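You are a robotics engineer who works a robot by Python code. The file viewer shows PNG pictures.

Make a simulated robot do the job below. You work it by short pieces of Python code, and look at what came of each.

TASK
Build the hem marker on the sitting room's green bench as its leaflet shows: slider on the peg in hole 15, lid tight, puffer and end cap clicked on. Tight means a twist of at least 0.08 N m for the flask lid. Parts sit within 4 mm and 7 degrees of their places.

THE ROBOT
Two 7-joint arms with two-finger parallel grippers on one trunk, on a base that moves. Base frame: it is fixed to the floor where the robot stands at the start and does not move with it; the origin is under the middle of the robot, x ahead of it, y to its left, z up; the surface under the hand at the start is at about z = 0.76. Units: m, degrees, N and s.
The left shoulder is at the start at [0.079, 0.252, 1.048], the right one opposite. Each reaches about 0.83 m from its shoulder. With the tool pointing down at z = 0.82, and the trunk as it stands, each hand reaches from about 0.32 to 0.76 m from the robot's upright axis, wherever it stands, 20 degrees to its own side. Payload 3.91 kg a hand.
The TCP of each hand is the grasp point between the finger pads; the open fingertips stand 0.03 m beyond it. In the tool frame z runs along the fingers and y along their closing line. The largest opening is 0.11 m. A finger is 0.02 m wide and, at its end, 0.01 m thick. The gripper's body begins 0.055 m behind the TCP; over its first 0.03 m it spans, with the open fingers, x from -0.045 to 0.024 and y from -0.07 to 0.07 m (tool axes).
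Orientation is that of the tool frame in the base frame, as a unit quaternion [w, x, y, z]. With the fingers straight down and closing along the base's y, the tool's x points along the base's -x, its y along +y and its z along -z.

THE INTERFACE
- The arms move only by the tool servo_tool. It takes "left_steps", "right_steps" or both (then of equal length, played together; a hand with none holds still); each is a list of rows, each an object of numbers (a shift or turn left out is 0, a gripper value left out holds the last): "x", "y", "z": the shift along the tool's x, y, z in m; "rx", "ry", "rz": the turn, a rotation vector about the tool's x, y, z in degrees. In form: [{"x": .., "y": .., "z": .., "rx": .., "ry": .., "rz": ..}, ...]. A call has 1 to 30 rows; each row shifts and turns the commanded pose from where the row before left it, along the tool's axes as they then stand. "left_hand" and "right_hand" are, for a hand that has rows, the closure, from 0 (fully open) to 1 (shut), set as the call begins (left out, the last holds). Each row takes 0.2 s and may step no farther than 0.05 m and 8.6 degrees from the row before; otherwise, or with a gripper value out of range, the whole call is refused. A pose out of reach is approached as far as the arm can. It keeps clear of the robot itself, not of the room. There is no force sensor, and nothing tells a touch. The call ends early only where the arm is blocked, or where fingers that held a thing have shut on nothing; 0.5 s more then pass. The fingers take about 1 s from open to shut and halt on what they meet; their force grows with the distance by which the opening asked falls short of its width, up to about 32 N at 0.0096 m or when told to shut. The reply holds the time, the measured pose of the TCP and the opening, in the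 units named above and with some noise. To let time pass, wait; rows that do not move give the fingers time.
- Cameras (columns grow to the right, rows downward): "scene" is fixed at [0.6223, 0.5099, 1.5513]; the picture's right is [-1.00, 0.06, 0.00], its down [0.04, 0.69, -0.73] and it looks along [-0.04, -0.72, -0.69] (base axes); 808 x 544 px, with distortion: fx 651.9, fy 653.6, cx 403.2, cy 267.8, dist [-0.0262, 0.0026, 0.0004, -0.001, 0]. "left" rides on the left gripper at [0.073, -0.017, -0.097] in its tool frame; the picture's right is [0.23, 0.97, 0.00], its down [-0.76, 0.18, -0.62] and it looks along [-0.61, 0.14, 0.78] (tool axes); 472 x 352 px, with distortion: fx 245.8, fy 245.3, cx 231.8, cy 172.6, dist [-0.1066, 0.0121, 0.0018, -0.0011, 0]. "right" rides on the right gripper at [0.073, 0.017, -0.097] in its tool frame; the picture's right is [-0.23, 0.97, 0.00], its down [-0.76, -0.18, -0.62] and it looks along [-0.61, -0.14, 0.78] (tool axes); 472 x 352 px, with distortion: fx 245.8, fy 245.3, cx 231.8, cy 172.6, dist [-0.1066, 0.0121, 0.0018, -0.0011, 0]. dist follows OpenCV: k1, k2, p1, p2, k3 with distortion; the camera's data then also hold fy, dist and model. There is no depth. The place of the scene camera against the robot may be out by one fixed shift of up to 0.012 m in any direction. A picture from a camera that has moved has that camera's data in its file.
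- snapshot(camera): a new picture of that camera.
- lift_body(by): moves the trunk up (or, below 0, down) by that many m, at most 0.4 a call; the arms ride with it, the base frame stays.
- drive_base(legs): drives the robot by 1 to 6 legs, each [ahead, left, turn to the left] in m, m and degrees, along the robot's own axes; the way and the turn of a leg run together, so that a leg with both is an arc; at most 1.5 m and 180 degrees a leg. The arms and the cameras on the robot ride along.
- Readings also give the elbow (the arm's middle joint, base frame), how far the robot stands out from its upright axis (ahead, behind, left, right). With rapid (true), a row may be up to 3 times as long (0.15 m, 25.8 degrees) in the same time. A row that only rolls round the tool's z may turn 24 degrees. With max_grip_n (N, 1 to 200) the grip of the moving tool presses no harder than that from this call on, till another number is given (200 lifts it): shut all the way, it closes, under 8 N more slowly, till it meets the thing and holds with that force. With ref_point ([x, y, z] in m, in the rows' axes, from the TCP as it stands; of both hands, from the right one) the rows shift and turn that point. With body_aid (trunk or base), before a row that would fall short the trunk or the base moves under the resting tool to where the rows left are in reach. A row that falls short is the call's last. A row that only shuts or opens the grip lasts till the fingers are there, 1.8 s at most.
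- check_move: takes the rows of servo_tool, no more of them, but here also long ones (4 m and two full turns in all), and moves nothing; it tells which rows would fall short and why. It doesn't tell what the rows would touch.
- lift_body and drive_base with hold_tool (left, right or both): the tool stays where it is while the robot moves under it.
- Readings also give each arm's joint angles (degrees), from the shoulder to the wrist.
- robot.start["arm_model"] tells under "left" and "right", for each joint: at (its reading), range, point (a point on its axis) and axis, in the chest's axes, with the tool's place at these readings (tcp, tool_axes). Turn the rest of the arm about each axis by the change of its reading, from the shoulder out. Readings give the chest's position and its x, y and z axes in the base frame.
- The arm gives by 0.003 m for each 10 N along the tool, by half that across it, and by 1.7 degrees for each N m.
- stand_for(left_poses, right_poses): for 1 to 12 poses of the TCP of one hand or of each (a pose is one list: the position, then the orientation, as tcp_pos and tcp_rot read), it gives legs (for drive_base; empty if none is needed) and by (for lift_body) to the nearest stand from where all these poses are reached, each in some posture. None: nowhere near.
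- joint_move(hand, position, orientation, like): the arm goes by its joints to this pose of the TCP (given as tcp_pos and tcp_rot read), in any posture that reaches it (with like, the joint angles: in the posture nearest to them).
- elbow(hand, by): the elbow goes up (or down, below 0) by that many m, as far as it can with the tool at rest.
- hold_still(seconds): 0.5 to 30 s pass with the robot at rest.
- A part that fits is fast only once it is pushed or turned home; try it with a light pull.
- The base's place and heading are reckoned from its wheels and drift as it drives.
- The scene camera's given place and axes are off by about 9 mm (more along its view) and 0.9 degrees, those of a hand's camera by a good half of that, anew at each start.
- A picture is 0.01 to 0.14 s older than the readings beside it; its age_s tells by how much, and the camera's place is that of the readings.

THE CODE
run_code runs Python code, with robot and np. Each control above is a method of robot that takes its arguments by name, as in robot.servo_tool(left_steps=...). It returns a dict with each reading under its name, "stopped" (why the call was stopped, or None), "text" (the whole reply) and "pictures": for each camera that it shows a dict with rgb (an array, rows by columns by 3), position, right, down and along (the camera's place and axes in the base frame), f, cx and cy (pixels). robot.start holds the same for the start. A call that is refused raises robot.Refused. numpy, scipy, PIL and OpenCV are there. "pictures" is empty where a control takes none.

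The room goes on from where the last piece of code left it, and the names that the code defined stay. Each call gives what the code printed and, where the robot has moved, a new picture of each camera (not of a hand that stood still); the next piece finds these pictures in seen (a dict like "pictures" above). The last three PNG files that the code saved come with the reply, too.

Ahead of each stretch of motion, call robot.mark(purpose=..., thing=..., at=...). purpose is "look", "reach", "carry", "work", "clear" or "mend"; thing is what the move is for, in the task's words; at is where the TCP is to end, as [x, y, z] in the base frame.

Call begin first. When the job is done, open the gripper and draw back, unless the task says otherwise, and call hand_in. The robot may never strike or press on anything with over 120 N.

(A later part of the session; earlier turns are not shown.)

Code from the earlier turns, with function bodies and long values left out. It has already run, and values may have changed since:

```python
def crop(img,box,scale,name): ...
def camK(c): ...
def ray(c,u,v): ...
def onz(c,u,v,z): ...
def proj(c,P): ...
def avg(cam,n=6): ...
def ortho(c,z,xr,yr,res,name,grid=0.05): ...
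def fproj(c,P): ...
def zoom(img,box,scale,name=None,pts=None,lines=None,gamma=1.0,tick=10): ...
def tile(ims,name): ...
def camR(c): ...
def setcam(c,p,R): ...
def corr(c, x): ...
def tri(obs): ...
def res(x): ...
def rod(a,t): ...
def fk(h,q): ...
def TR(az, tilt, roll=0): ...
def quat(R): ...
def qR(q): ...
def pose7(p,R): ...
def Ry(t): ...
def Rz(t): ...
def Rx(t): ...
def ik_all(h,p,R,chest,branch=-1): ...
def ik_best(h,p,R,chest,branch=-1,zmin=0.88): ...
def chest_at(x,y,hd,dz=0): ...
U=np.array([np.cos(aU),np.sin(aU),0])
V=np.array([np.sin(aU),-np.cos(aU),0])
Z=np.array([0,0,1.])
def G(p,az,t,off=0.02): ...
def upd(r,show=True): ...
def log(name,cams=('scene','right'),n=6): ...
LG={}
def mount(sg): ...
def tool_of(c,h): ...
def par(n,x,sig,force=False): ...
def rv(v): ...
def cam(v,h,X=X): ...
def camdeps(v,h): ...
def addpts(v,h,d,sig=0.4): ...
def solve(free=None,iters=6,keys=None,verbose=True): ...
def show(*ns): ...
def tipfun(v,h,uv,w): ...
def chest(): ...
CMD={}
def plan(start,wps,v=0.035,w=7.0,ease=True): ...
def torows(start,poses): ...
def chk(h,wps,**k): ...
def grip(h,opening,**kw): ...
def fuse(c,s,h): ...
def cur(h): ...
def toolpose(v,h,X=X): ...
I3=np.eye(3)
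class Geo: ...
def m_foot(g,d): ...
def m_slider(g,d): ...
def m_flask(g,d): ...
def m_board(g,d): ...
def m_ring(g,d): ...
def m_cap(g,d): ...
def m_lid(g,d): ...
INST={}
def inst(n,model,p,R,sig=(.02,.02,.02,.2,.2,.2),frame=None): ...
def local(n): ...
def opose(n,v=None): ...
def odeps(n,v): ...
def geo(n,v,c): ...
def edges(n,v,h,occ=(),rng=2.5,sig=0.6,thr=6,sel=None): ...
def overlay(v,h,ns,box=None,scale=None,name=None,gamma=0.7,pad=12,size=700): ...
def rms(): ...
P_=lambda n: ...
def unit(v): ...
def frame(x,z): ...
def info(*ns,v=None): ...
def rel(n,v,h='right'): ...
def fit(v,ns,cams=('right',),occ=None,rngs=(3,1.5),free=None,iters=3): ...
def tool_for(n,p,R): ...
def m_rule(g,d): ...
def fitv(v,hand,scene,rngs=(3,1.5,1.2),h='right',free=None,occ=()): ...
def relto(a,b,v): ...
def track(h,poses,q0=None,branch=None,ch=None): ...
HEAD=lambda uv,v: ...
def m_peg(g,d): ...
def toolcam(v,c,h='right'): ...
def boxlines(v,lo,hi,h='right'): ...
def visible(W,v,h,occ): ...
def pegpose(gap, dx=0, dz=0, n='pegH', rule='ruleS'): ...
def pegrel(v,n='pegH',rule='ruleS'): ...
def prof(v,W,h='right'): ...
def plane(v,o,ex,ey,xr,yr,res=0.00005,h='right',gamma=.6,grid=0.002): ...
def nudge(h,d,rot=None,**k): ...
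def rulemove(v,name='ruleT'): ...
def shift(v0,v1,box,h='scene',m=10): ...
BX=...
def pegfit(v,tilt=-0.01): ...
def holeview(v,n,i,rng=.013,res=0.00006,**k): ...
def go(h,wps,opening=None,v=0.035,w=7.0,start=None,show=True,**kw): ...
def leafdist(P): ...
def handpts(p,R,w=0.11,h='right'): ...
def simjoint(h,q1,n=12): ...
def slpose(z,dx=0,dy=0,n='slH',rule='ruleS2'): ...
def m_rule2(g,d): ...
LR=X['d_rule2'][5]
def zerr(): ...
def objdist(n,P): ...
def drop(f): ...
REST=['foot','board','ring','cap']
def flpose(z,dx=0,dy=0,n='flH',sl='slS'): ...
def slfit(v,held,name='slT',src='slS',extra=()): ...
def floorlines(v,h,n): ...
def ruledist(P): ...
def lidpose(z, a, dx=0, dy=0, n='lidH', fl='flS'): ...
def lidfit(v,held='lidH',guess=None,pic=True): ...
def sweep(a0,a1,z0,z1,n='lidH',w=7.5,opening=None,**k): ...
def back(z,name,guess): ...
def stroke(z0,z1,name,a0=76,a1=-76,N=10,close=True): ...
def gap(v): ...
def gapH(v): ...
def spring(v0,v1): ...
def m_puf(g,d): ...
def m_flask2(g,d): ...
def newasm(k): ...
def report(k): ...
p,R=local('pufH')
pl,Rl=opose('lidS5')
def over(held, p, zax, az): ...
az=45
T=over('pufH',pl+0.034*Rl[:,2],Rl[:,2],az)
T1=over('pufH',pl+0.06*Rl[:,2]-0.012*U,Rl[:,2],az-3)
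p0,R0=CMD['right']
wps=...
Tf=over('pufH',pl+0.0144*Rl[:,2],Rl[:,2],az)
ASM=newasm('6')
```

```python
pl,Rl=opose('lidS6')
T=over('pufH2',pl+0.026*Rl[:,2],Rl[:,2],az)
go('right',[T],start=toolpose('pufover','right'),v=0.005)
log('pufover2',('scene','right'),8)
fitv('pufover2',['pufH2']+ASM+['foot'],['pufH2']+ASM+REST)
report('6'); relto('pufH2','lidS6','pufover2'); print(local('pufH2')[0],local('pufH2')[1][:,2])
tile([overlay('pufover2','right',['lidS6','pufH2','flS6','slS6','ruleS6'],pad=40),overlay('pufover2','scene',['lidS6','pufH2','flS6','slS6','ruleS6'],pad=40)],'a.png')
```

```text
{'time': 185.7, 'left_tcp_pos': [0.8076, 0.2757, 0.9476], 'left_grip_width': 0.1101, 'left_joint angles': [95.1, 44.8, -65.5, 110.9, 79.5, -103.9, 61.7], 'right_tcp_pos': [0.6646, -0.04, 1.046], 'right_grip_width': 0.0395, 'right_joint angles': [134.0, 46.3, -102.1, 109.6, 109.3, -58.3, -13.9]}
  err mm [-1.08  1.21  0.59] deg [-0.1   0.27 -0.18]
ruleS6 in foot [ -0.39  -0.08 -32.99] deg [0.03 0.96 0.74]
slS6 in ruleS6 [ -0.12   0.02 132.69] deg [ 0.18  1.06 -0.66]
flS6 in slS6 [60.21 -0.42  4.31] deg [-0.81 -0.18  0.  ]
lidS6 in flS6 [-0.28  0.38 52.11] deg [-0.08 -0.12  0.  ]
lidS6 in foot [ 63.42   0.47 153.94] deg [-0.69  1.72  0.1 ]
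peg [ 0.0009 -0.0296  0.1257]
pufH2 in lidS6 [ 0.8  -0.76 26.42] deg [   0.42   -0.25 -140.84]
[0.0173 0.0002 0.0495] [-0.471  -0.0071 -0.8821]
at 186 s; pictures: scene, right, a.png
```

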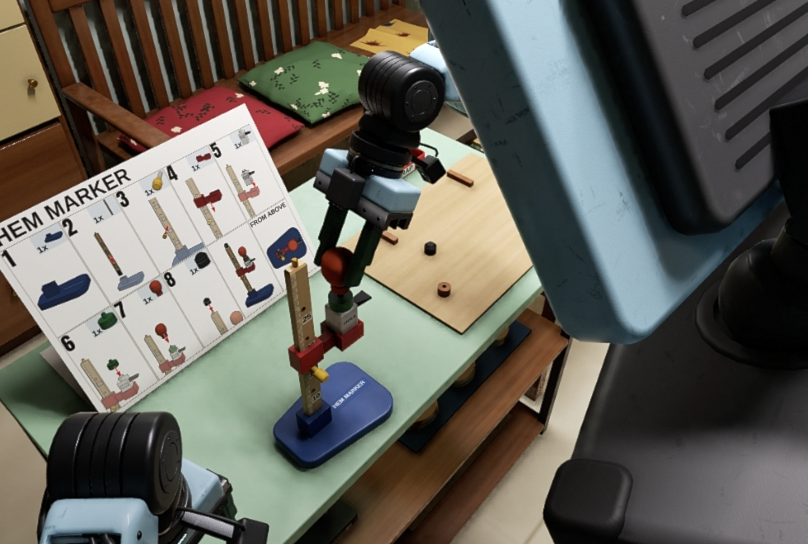

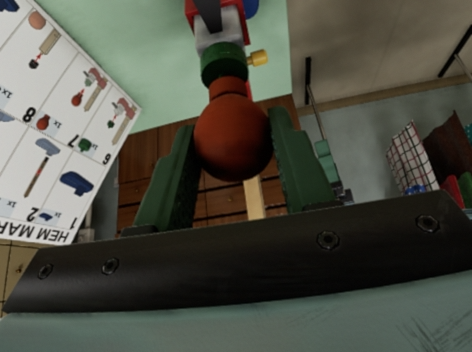

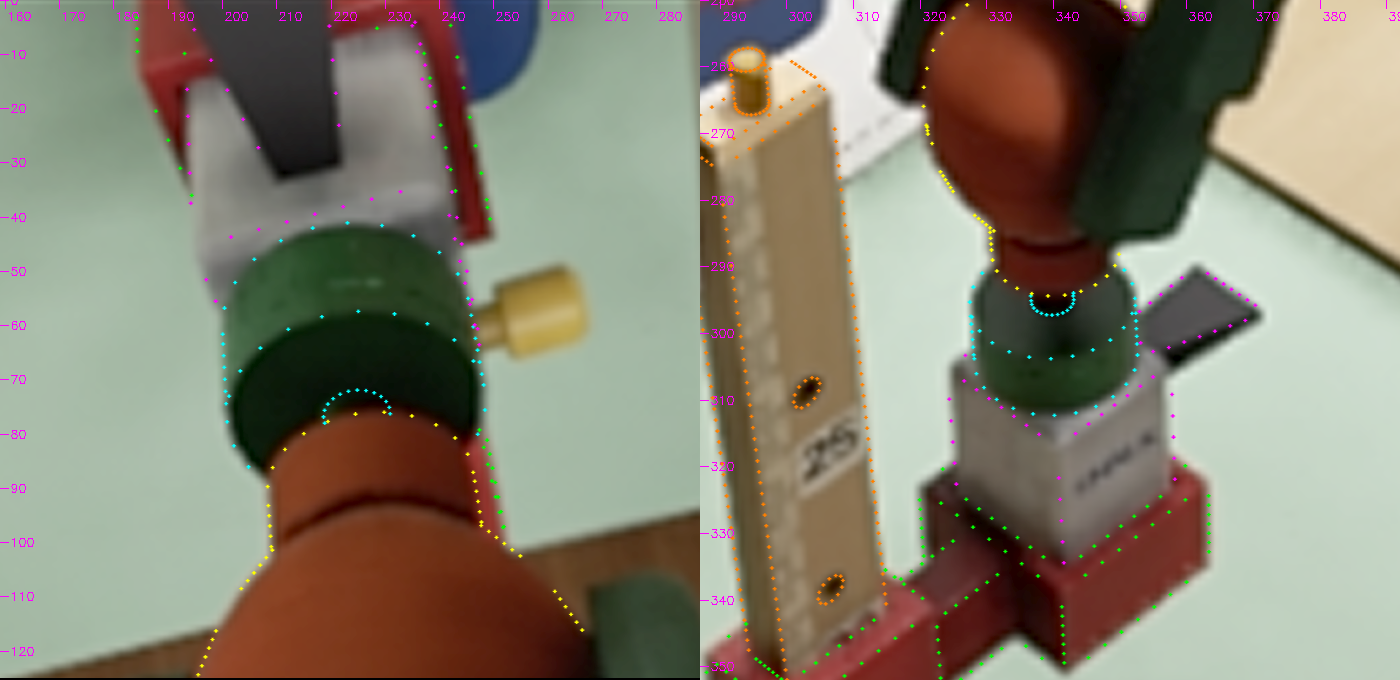

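```python
pl,Rl=opose('lidS6')
T1=over('pufH2',pl+0.0245*Rl[:,2],Rl[:,2],az); T2=over('pufH2',pl+0.0155*Rl[:,2],Rl[:,2],az)
go('right',[T1,T2],start=toolpose('pufover2','right'),v=0.002)
log('pufon',('scene','right'),8)
def nextasm(k0,k):
    inst('ruleS'+k,'rule2',*opose('ruleS'+k0),sig=(.0003,.0003,.0005,.02,.02,.02)); inst('slS'+k,'slider',*local('slS'+k0),sig=(.0003,.0003,.0005,.02,.02,.02),frame='ruleS'+k)
    inst('flS'+k,'flask',*local('flS'+k0),sig=(.0004,.0004,.001,.015,.015,.03),frame='slS'+k); inst('pegS'+k,'peg',*local('pegS'+k0),sig=(.001,.002,.002,.08,1e-3,.05),frame='ruleS'+k)
    inst('lidS'+k,'lid',*local('lidS'+k0),sig=(.0001,.0001,.0002,.002,.002,1e-4),frame='flS'+k)
    return [n+'S'+k for n in('rule','sl','fl','peg','lid')]
ASM=nextasm('6','7')
inst('pufH3','puf',*local('pufH2'),sig=(.0007,.0003,.0007,.03,.03,.015),frame='right')
fitv('pufon',['pufH3']+ASM+['foot'],['pufH3']+ASM+REST)
report('7'); relto('pufH3','lidS7','pufon'); print(local('pufH3')[0],local('pufH3')[1][:,2])
tile([overlay('pufon',c,['lidS7','pufH3','flS7','slS7','ruleS7'],pad=40) for c in('right','scene')],'a.png')
```

```text
{'time': 187.2, 'left_tcp_pos': [0.8075, 0.2756, 0.9476], 'left_grip_width': 0.1101, 'left_joint angles': [95.1, 44.8, -65.5, 110.9, 79.5, -103.9, 61.7], 'right_tcp_pos': [0.6653, -0.0407, 1.0354], 'right_grip_width': 0.0395, 'right_joint angles': [132.4, 46.6, -102.2, 109.7, 108.4, -56.9, -14.8]}
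  err mm [-0.3   0.28  0.11] deg [ 0.24 -0.32  0.27]
ruleS7 in foot [ -0.47  -0.21 -32.7 ] deg [-0.07  0.94  0.68]
slS7 in ruleS7 [ -0.15   0.01 132.58] deg [-0.08  0.93 -0.75]
flS7 in slS7 [60.37 -0.45  4.03] deg [-0.62  0.12 -0.09]
lidS7 in flS7 [-0.27  0.39 52.03] deg [-0.08 -0.13  0.  ]
lidS7 in foot [ 63.57   0.55 153.92] deg [-0.86  1.87 -0.15]
peg [ 0.0011 -0.0294  0.1253]
pufH3 in lidS7 [-0.07  0.3  16.06] deg [   0.35    0.16 -140.18]
[0.0175 0.0002 0.0493] [-0.4776 -0.0068 -0.8786]
at 187 s; pictures: scene, right, a.png
```

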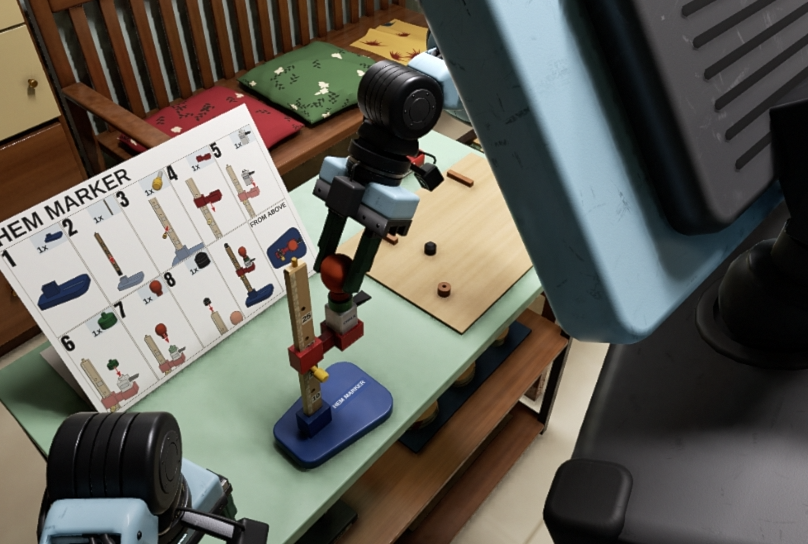

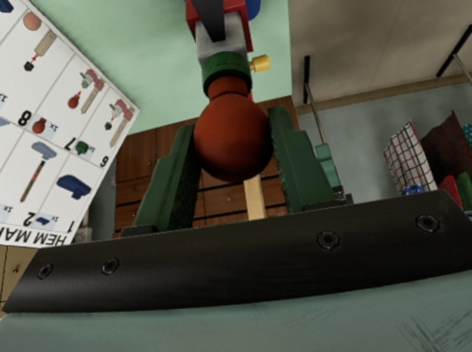

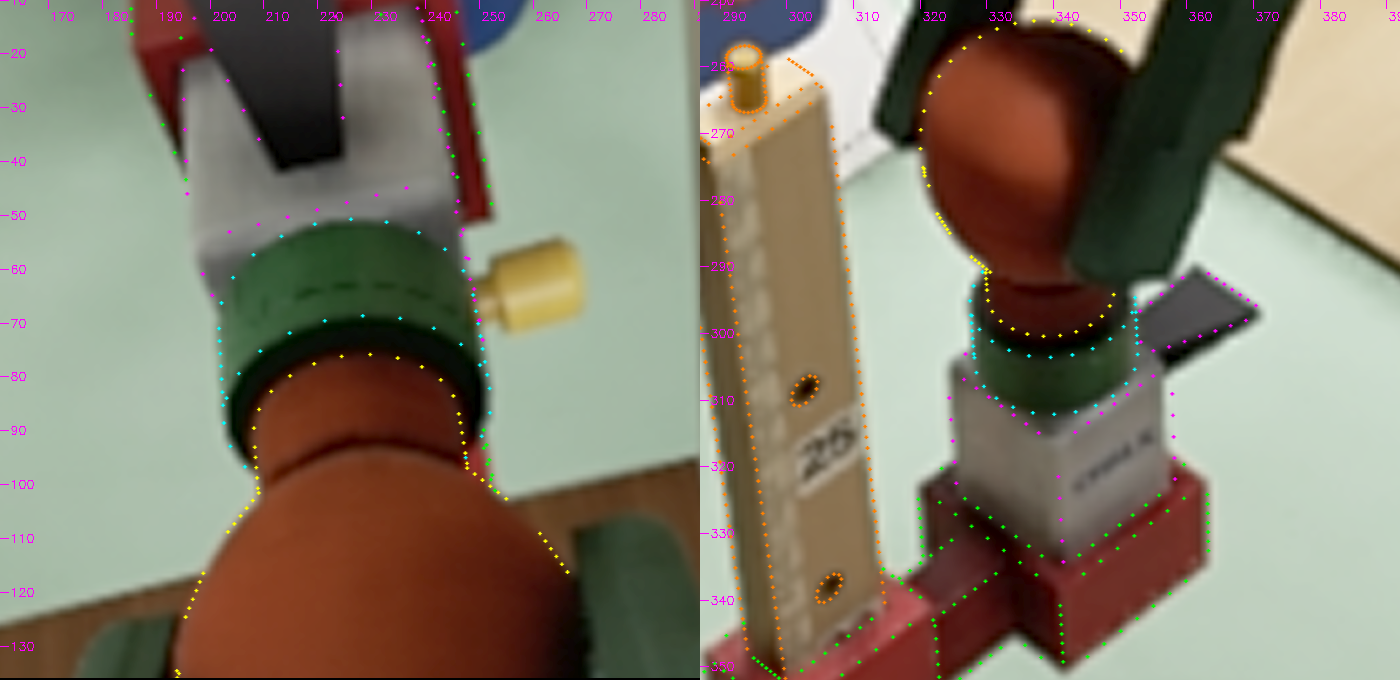

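```python
ax=Rl[:,2].copy()
robot.mark(purpose='work',thing='puffer',at=[float(x) for x in CMD['right'][0]-0.002*ax])
nudge('right',-0.0055*ax,v=0.0014)
log('pufpress',('scene','right'),8)
ASM=nextasm('7','8')
inst('pufH4','puf',*local('pufH3'),sig=(.001,.0003,.001,.03,.05,.015),frame='right')
fitv('pufpress',['pufH4']+ASM+['foot'],['pufH4']+ASM+REST)
report('8'); relto('pufH4','lidS8','pufpress'); print(local('pufH4')[0],local('pufH4')[1][:,2])
print('tool moved',(toolpose('pufpress','right')[0]-toolpose('pufon','right')[0])*1000,'foot',shift('pufon','pufpress',BX['footL']))
tile([overlay('pufpress',c,['lidS8','pufH4','flS8','slS8','ruleS8'],pad=40) for c in('right','scene')],'a.png')
```

```text
{'time': 188.3, 'left_tcp_pos': [0.8071, 0.2757, 0.9476], 'left_grip_width': 0.1101, 'left_joint angles': [94.8, 44.8, -65.6, 110.8, 79.4, -103.7, 61.6], 'right_tcp_pos': [0.6668, -0.0405, 1.0327], 'right_grip_width': 0.0395, 'right_joint angles': [132.3, 46.5, -102.9, 109.6, 108.5, -56.3, -15.1]}
  err mm [ 0.08 -0.62  3.36] deg [ 0.35 -0.28  0.29]
ruleS8 in foot [ -0.49  -0.26 -33.16] deg [-0.19  0.9   0.72]
slS8 in ruleS8 [ -0.26   0.06 132.35] deg [-0.1   1.36 -0.83]
flS8 in slS8 [60.33 -0.45  3.97] deg [-0.43 -0.37 -0.02]
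lidS8 in flS8 [-0.28  0.4  51.95] deg [-0.08 -0.14 -0.  ]
lidS8 in foot [ 63.19   0.75 152.69] deg [-0.82  1.74 -0.12]
peg [ 0.001  -0.0295  0.1249]
pufH4 in lidS8 [ 0.24  0.03 14.97] deg [   0.26    0.07 -140.19]
[0.0175 0.0001 0.0494] [-0.4798 -0.0056 -0.8774]
tool moved [ 0.0226  0.053  -2.2685] foot [-0.01  0.    1.  ]
at 188 s; pictures: scene, a.png
```

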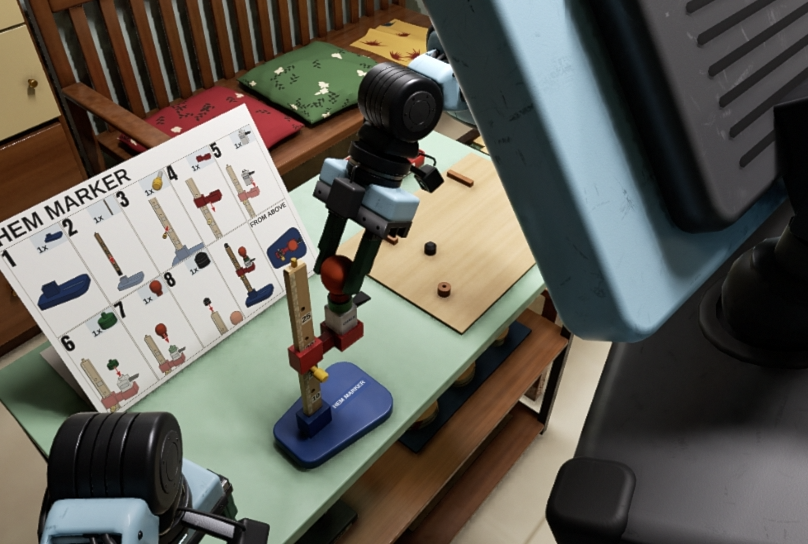

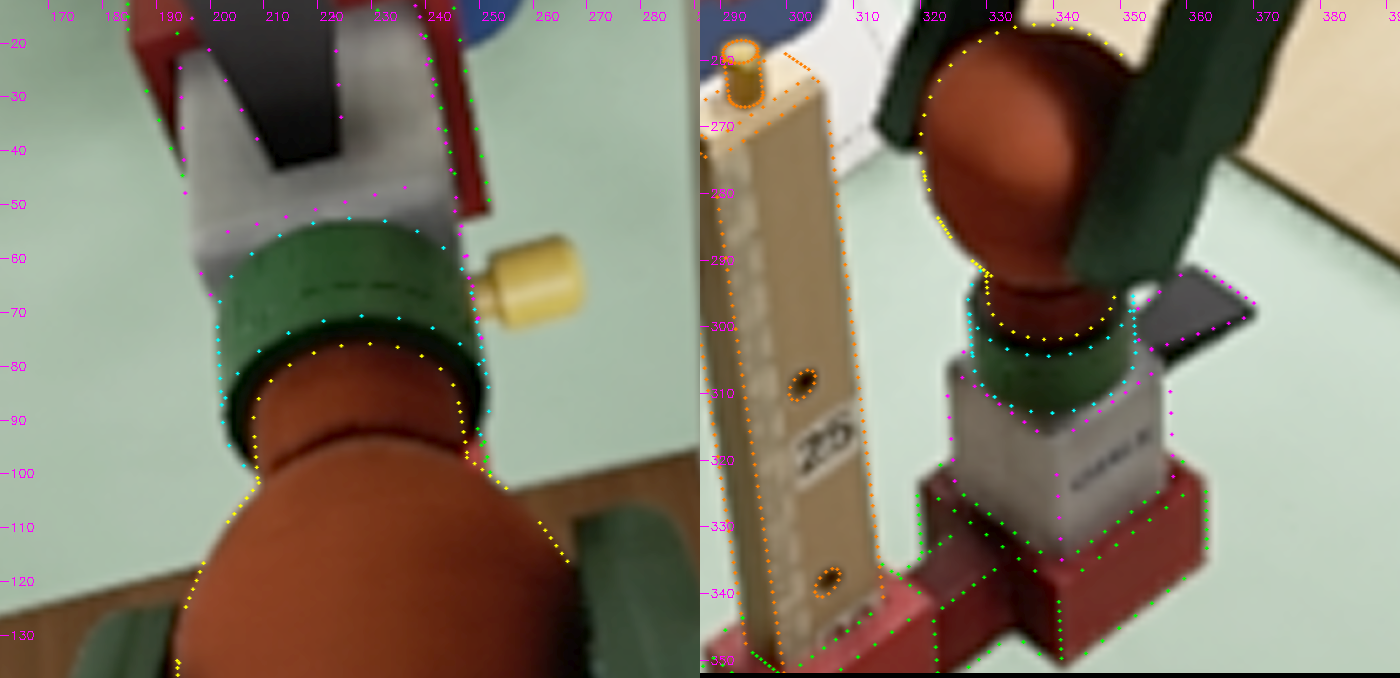

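```python
nudge('right',-0.0025*ax,v=0.0014)
log('pufpress2',('scene','right'),8)
BX['lidH']=(203,45,250,72); BX['pufH']=(208,74,250,105)
for a,b in(('pufon','pufpress'),('pufpress','pufpress2')):
    print(a,b,'lid in hand cam',shift(a,b,BX['lidH'],'right'),'puf',shift(a,b,BX['pufH'],'right'),'flask scene',shift(a,b,(322,312,364,352)),'foot',shift(a,b,BX['footL']),'peg',shift(a,b,(310,365,332,385)))
print('tool moved',(toolpose('pufpress2','right')[0]-toolpose('pufpress','right')[0])*1000)
tile([zoom(LG[v]['right']['rgb'],(180,20,280,120),5,gamma=0.6) for v in('pufon','pufpress','pufpress2')],'a.png')
```

```text
{'time': 189.1, 'left_tcp_pos': [0.806, 0.2755, 0.9475], 'left_grip_width': 0.1101, 'left_joint angles': [94.9, 44.8, -65.6, 110.8, 79.4, -103.7, 61.6], 'right_tcp_pos': [0.666, -0.0396, 1.0321], 'right_grip_width': 0.0395, 'right_joint angles': [132.1, 46.7, -102.8, 109.6, 108.5, -56.1, -15.4]}
  err mm [-0.2  -0.6   5.19] deg [ 0.56 -0.55  0.32]
pufon pufpress lid in hand cam [-0.35  1.7   0.99] puf [-0.25  0.63  0.97] flask scene [-0.27  0.63  0.99] foot [-0.01  0.    1.  ] peg [-0.19  0.18  1.  ]
pufpress pufpress2 lid in hand cam [ 0.05 -0.01  1.  ] puf [-0.01 -0.04  1.  ] flask scene [0.2  0.13 1.  ] foot [-0.02 -0.03  1.  ] peg [ 0.14 -0.17  1.  ]
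tool moved [-0.2426  0.0686 -0.9557]
at 189 s; pictures: scene, a.png
```

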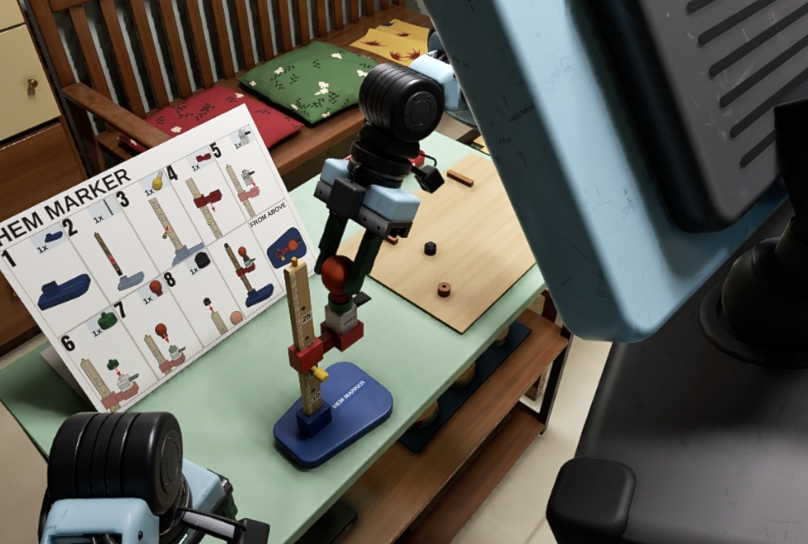

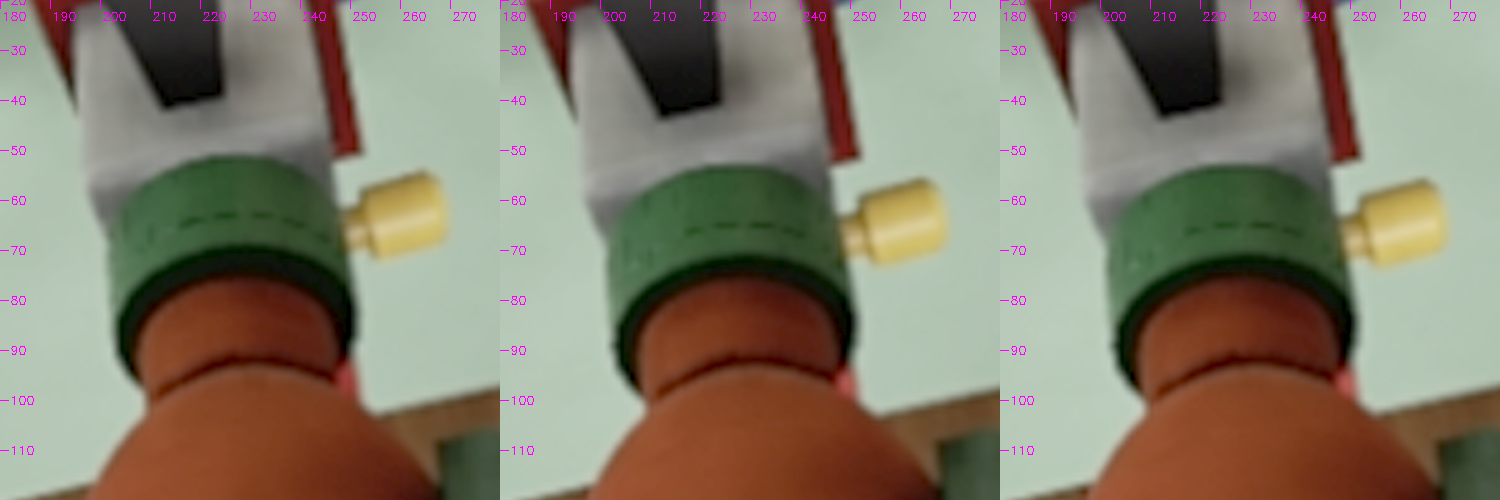

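```python
nudge('right',0.010*ax,v=0.0025)
log('pufpull',('scene','right'),8)
for a,b in(('pufpress2','pufpull'),('pufon','pufpull')):
    print(a,b,'lid in hand cam',shift(a,b,BX['lidH'],'right'),'puf',shift(a,b,BX['pufH'],'right'),'flask scene',shift(a,b,(326,305,358,328)),'slider',shift(a,b,(288,345,325,375)),'foot',shift(a,b,BX['footL']),'peg',shift(a,b,(310,365,332,385)))
print('tool moved',(toolpose('pufpull','right')[0]-toolpose('pufpress2','right')[0])*1000)
tile([zoom(LG[v]['right']['rgb'],(180,20,280,120),5,gamma=0.6) for v in('pufon','pufpress2','pufpull')],'a.png')
tile([zoom(LG[v]['scene']['rgb'],(280,270,380,390),5,gamma=0.6) for v in('pufon','pufpress2','pufpull')],'b.png')
```

```text
{'time': 190.2, 'left_tcp_pos': [0.8069, 0.2754, 0.9473], 'left_grip_width': 0.1101, 'left_joint angles': [94.9, 44.8, -65.6, 110.8, 79.4, -103.8, 61.6], 'right_tcp_pos': [0.6661, -0.0403, 1.0352], 'right_grip_width': 0.0395, 'right_joint angles': [132.4, 46.6, -102.5, 109.7, 108.5, -56.8, -14.9]}
  err mm [-0.23 -0.52 -2.  ] deg [ 0.29 -0.24  0.3 ]
pufpress2 pufpull lid in hand cam [-0.11 -0.08  0.99] puf [0.02 0.05 1.  ] flask scene [ 0.26 -1.15  0.98] slider [ 0.04 -0.15  1.  ] foot [0.02 0.01 1.  ] peg [ 0.04 -0.05  1.  ]
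pufon pufpull lid in hand cam [-0.42  1.64  0.99] puf [-0.22  0.62  0.97] flask scene [ 0.13 -0.09  0.99] slider [-0.04 -0.12  1.  ] foot [-0.03 -0.01  1.  ] peg [-0.05 -0.05  1.  ]
tool moved [-0.1537 -0.2255  2.8025]
at 190 s; pictures: scene, a.png, b.png
```

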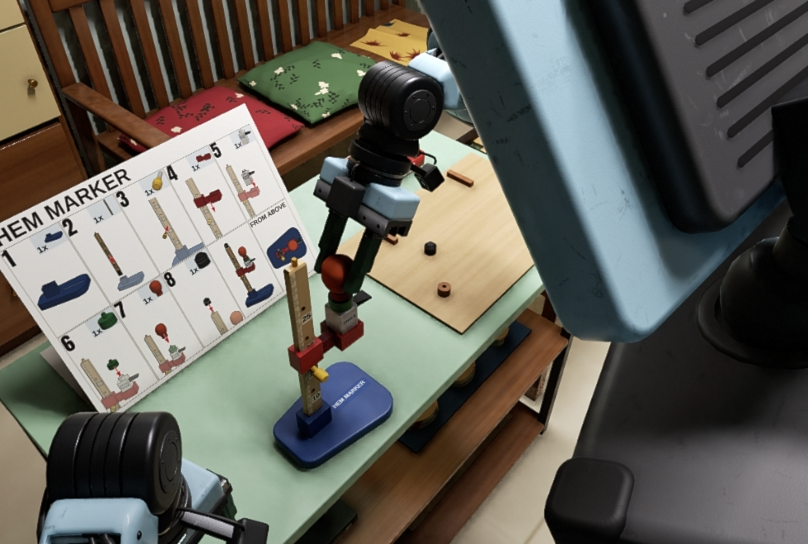

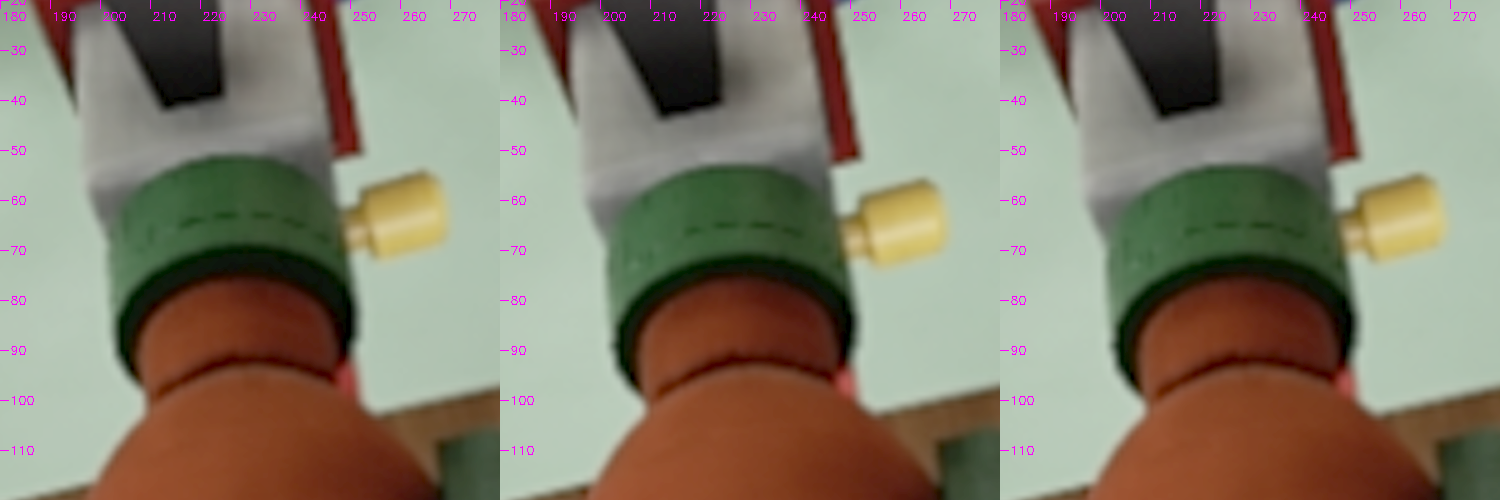

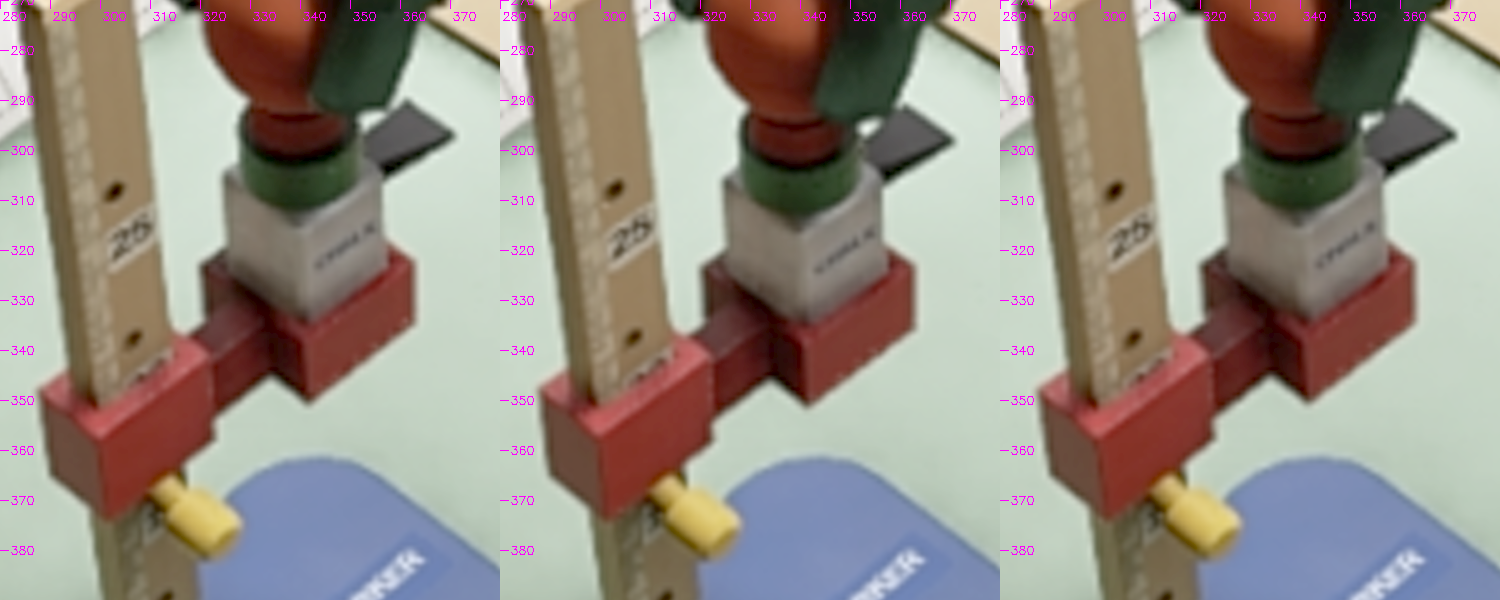

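```python
nudge('right',0.003*ax,v=0.0015)
log('pufpull2',('scene','right'),8)
for a,b in(('pufpull','pufpull2'),('pufon','pufpull2')):
    print(a,b,'lid in hand cam',shift(a,b,BX['lidH'],'right'),'puf',shift(a,b,BX['pufH'],'right'),'flask scene',shift(a,b,(326,305,358,328)),'pocket',shift(a,b,(335,335,368,355)),'slider',shift(a,b,(285,345,310,375)),'foot',shift(a,b,BX['footL']),'peg',shift(a,b,(310,365,332,385)))
print('tool moved',(toolpose('pufpull2','right')[0]-toolpose('pufpull','right')[0])*1000)
tile([zoom(LG[v]['right']['rgb'],(180,20,280,120),5,gamma=0.6) for v in('pufpress2','pufpull','pufpull2')],'a.png')
tile([zoom(LG[v]['scene']['rgb'],(280,270,380,390),5,gamma=0.6) for v in('pufpress2','pufpull','pufpull2')],'b.png')
```

```text
{'time': 191.3, 'left_tcp_pos': [0.8069, 0.2753, 0.9472], 'left_grip_width': 0.1101, 'left_joint angles': [94.9, 44.8, -65.6, 110.8, 79.4, -103.7, 61.6], 'right_tcp_pos': [0.6665, -0.04, 1.0378], 'right_grip_width': 0.0395, 'right_joint angles': [132.7, 46.5, -102.2, 109.5, 108.8, -57.2, -14.9]}
  err mm [ 0.81 -0.1  -1.74] deg [ 0.23 -0.32  0.28]
pufpull pufpull2 lid in hand cam [-0.38 -0.58  0.93] puf [-0.01  0.01  1.  ] flask scene [-1.16 -1.67  0.97] pocket [-0.6  -0.24  1.  ] slider [-0.56 -0.1   1.  ] foot [0.06 0.02 1.  ] peg [-0.4  -0.06  0.99]
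pufon pufpull2 lid in hand cam [-0.77  1.39  0.91] puf [-0.22  0.62  0.97] flask scene [-1.04 -1.74  0.96] pocket [-0.59 -0.35  1.  ] slider [-0.63 -0.21  1.  ] foot [0.04 0.02 1.  ] peg [-0.45 -0.09  0.99]
tool moved [0.9983 0.338  3.2636]
at 191 s; pictures: scene, right, a.png, b.png
```

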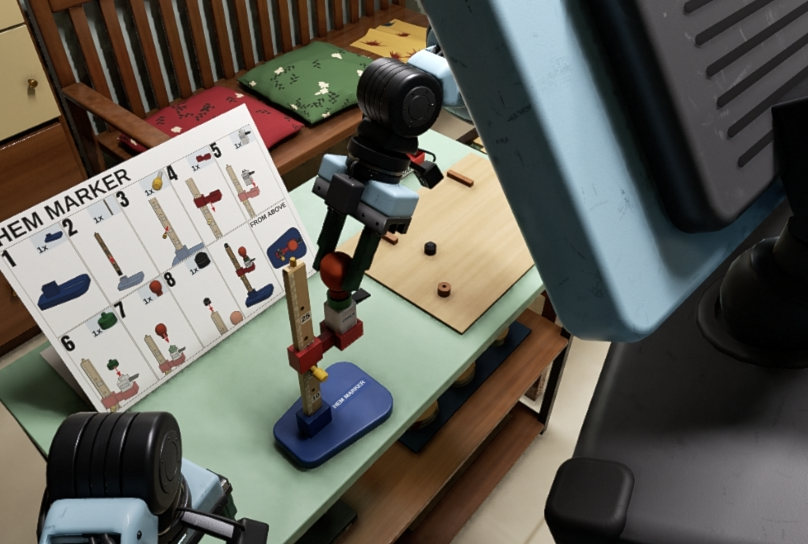

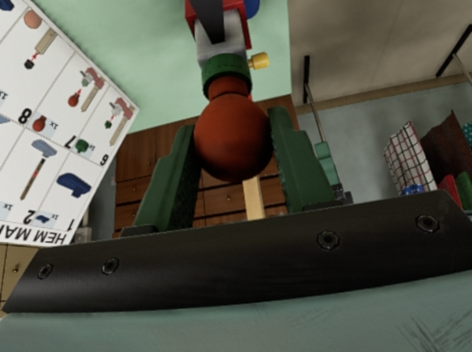

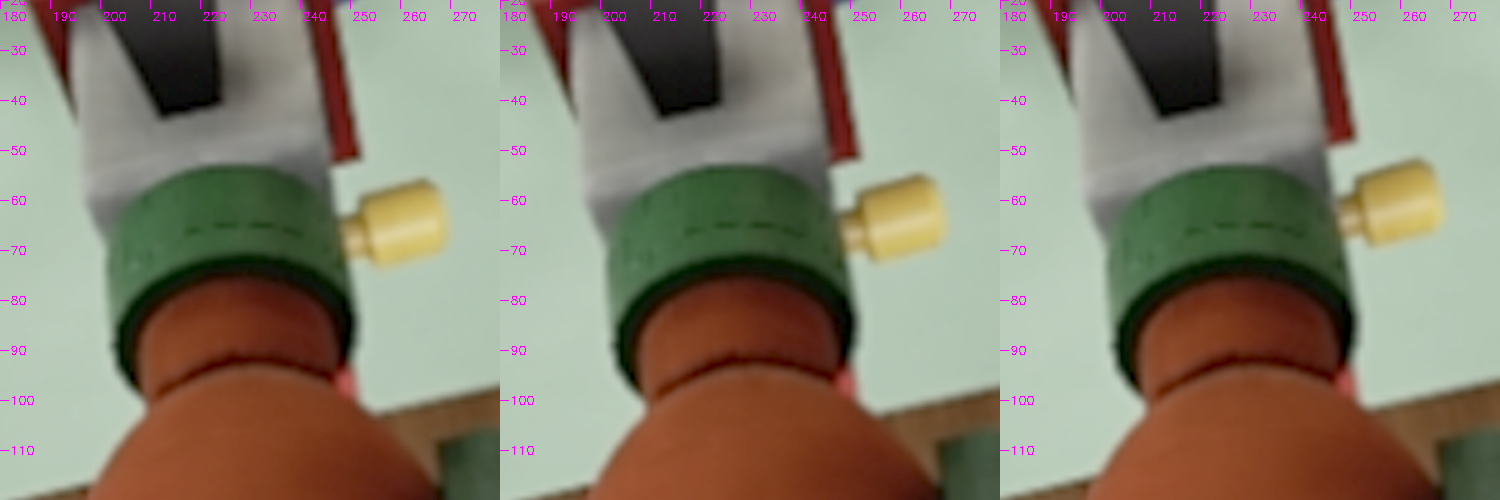

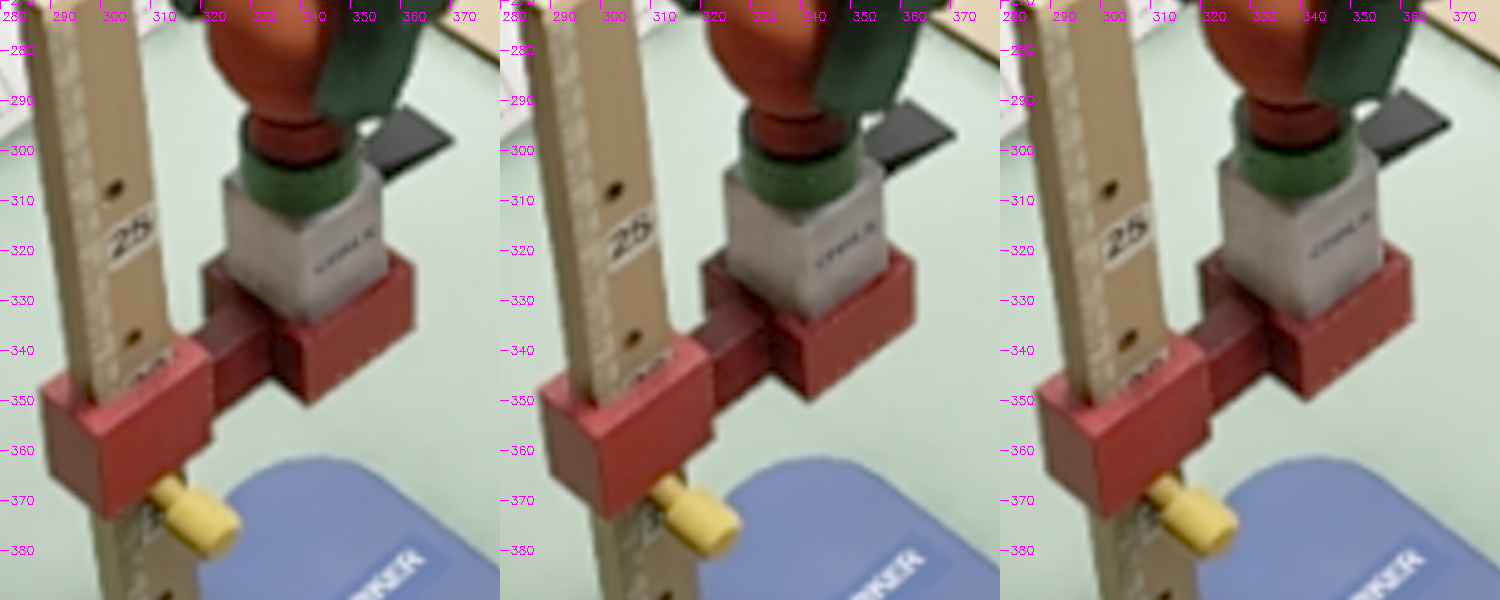

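```python
nudge('right',-0.006*ax+np.array([-0.0005,0,0]),v=0.002)
log('pufset',('scene','right'),6)
for a,b in(('pufpress','pufset'),('pufon','pufset')):
    print(a,b,'lid in hand cam',shift(a,b,BX['lidH'],'right'),'flask scene',shift(a,b,(326,305,358,328)),'pocket',shift(a,b,(335,335,368,355)),'slider',shift(a,b,(285,345,310,375)))
print([ (n,np.round(local(n)[0]*1000,1),np.round(local(n)[1][:,2],3)) for n in INST if n.startswith('lid') and INST[n]['frame']=='right'])
pc=opose('cap')[0]; print(pc,pc@U,pc@V); info('ring')
pr,Rr=opose('ruleS7'); top=pr+LR*Rr[:,2]; print(top)
for a_ in(-10,0,10,20,30,45):
    print(a_,end=' '); track('right',[G(top+[0,0,0.035],a_,22,0.022)])
for a_ in(-40,-30,-20,-10,0,10):
    print(a_,end=' '); track('right',[G(pc+[0,0,0.013],a_,22,0.022)])
```

```text
{'time': 192.5, 'left_tcp_pos': [0.8068, 0.2754, 0.9473], 'left_grip_width': 0.1101, 'left_joint angles': [94.9, 44.8, -65.6, 110.8, 79.4, -103.7, 61.6], 'right_tcp_pos': [0.6651, -0.041, 1.0334], 'right_grip_width': 0.0395, 'right_joint angles': [132.1, 46.6, -102.4, 109.7, 108.2, -56.7, -14.9]}
  err mm [ 0.11 -1.06 -0.64] deg [ 0.24 -0.35  0.27]
pufpress pufset lid in hand cam [0.11 0.01 1.  ] flask scene [ 0.23 -0.76  0.99] pocket [ 0.07 -0.56  1.  ] slider [ 0.09 -0.3   1.  ]
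pufon pufset lid in hand cam [-0.23  1.71  0.99] flask scene [-0.1   0.14  1.  ] pocket [-0.14  0.05  1.  ] slider [-0.16 -0.07  1.  ]
[('lidH', array([ 6.6, -0. , 32.1]), array([-0.459,  0.   , -0.889]))]
[ 0.5362 -0.3436  0.7681] 0.11602467132222086 0.6261804526785351
ring [ 520.1 -241.8  767.8] yaw -0.00 z [-0.0003 -0.0001  1.    ] y [-0.      1.      0.0001]
[0.7139 0.0098 1.0728]
-10 [0.706 0.011 1.128] [ 148.   26. -103.  103.  100.  -74.   58.] 22 [ 0.4  -0.17  1.31]
0 [0.706 0.01  1.128] [ 150.   27. -105.  103.  104.  -69.   46.] 20 [ 0.39 -0.18  1.31]
10 [0.706 0.008 1.128] [ 147.   29. -103.  102.  106.  -69.   34.] 23 [ 0.39 -0.19  1.3 ]
20 [0.706 0.007 1.128] [ 145.   30. -100.  101.  108.  -70.   21.] 25 [ 0.39 -0.19  1.29]
30 [0.707 0.006 1.128] [ 145.   31. -102.   99.  113.  -68.    8.] 25 [ 0.38 -0.19  1.29]
45 [0.708 0.004 1.128] [ 145.   30. -103.   95.  120.  -69.  -12.] 25 [ 0.39 -0.19  1.29]
-40 [ 0.53  -0.338  0.801] [ 101.   70. -101.   98.   62.  -51.   52.] 46 [ 0.2  -0.27  1.11]
-30 [ 0.529 -0.339  0.801] [ 103.   71. -103.   97.   68.  -47.   38.] 44 [ 0.19 -0.27  1.11]
-20 [ 0.528 -0.341  0.801] [ 105.   71. -106.   95.   75.  -43.   22.] 41 [ 0.19 -0.27  1.11]
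-10 [ 0.528 -0.342  0.801] [ 107.   71. -109.   92.   83.  -41.    6.] 38 [ 0.19 -0.27  1.12]
0 [ 0.528 -0.344  0.801] [ 108.   71. -111.   90.   93.  -41.  -12.] 36 [ 0.19 -0.27  1.12]
10 [ 0.528 -0.345  0.801] [ 102.   70. -102.   86.   98.  -45.  -28.] 45 [ 0.19 -0.27  1.11]
at 193 s; pictures: scene, right
```

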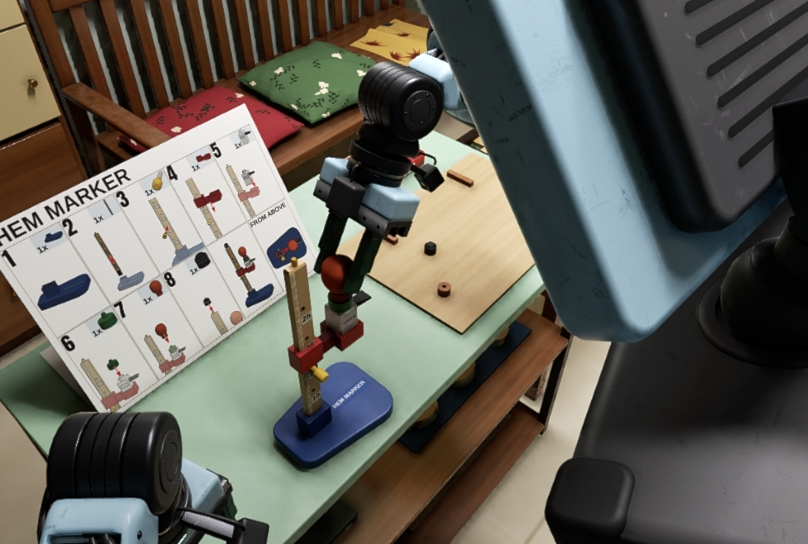

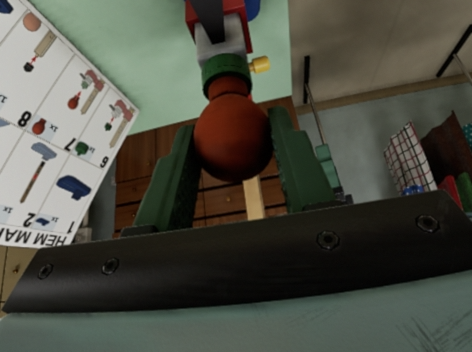

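```python
p0,R0=CMD['right']
back=(p0-0.05*R0[:,2]-0.01*U,R0)
robot.mark(purpose='clear',thing='puffer',at=[float(x) for x in back[0]])
grip('right',0.062,max_grip_n=200)
go('right',[back],v=0.02)
gcap=G(np.r_[pc[:2],0.7675+0.0125],-10,22,0.022)
pre=(gcap[0]-0.025*gcap[1][:,2],gcap[1]); pre1=(gcap[0]-0.08*gcap[1][:,2]+0.01*U,gcap[1])
wps=[G(0.29*U+0.54*V+1.07*Z,27,26,0),pre1,pre]
robot.mark(purpose='reach',thing='end cap',at=[float(x) for x in gcap[0]])
go('right',wps,opening=0.046)
log('cappre',('scene','right'),8)
ASM=nextasm('8','9'); inst('pufS9','puf',[0,0,0.0147],I3,sig=(.0005,.0005,.002,.02,.02,1e-4),frame='lidS9'); ASM.append('pufS9')
fitv('cappre',['cap'],ASM+['foot','ring','cap'])
report('9'); relto('pufS9','lidS9',None); info('cap'); print(rel('cap','cappre'))
tile([overlay('cappre','right',['cap'],pad=50),overlay('cappre','scene',['cap'],pad=30)],'a.png')
overlay('cappre','scene',ASM,box=(260,240,400,440),size=1000,name='b.png');
```

```text
{'time': 193.3, 'left_tcp_pos': [0.8068, 0.2754, 0.9472], 'left_grip_width': 0.1101, 'left_joint angles': [94.9, 44.8, -65.6, 110.8, 79.4, -103.7, 61.6], 'right_tcp_pos': [0.6663, -0.0414, 1.0333], 'right_grip_width': 0.0615, 'right_joint angles': [132.0, 46.7, -102.4, 109.8, 108.1, -56.6, -14.9]}
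{'time': 194.5, 'left_tcp_pos': [0.8068, 0.2754, 0.9473], 'left_grip_width': 0.1101, 'left_joint angles': [95.3, 44.8, -65.4, 111.0, 79.7, -104.0, 61.7], 'right_tcp_pos': [0.6427, -0.067, 1.0763], 'right_grip_width': 0.0615, 'right_joint angles': [137.4, 52.0, -100.6, 110.4, 114.0, -62.7, -18.6]}
  err mm [ 0.48 -1.62 -0.66] deg [ 0.29 -0.37  0.27]
{'time': 197.8, 'left_tcp_pos': [0.8069, 0.2754, 0.9468], 'left_grip_width': 0.1101, 'left_joint angles': [95.0, 44.8, -65.6, 110.8, 79.5, -103.8, 61.6], 'right_tcp_pos': [0.5225, -0.3398, 0.8229], 'right_grip_width': 0.0456, 'right_joint angles': [119.6, 72.2, -121.4, 95.0, 86.9, -40.2, 5.0]}
  err mm [ 3.07 -0.74 -1.1 ] deg [ 0.29 -0.17  0.41]
ruleS9 in foot [ -0.43  -0.17 -33.01] deg [-0.17  1.    0.36]
slS9 in ruleS9 [ -0.14   0.07 132.54] deg [ 0.22  0.96 -0.42]
flS9 in slS9 [60.37 -0.37  4.27] deg [-0.55  0.23  0.74]
lidS9 in flS9 [-0.3   0.42 51.97] deg [-0.09 -0.15  0.  ]
lidS9 in foot [ 63.9    0.76 153.65] deg [-0.59  2.05  0.69]
peg [ 0.0011 -0.0294  0.1247]
pufS9 in lidS9 [-0.04  0.15 15.34] deg [-0.23 -0.03  0.  ]
cap [ 536.2 -343.6  768.1] yaw -0.00 z [0.0001 0.0001 1.    ] y [-0.      1.     -0.0001]
(array([ 0.0069, -0.0003,  0.0553]), array([[-0.9131,  0.1563, -0.3766],
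       [ 0.1665,  0.986 ,  0.0056],
       [ 0.3722, -0.0576, -0.9264]]))
at 198 s; pictures: scene, right, a.png, b.png
```

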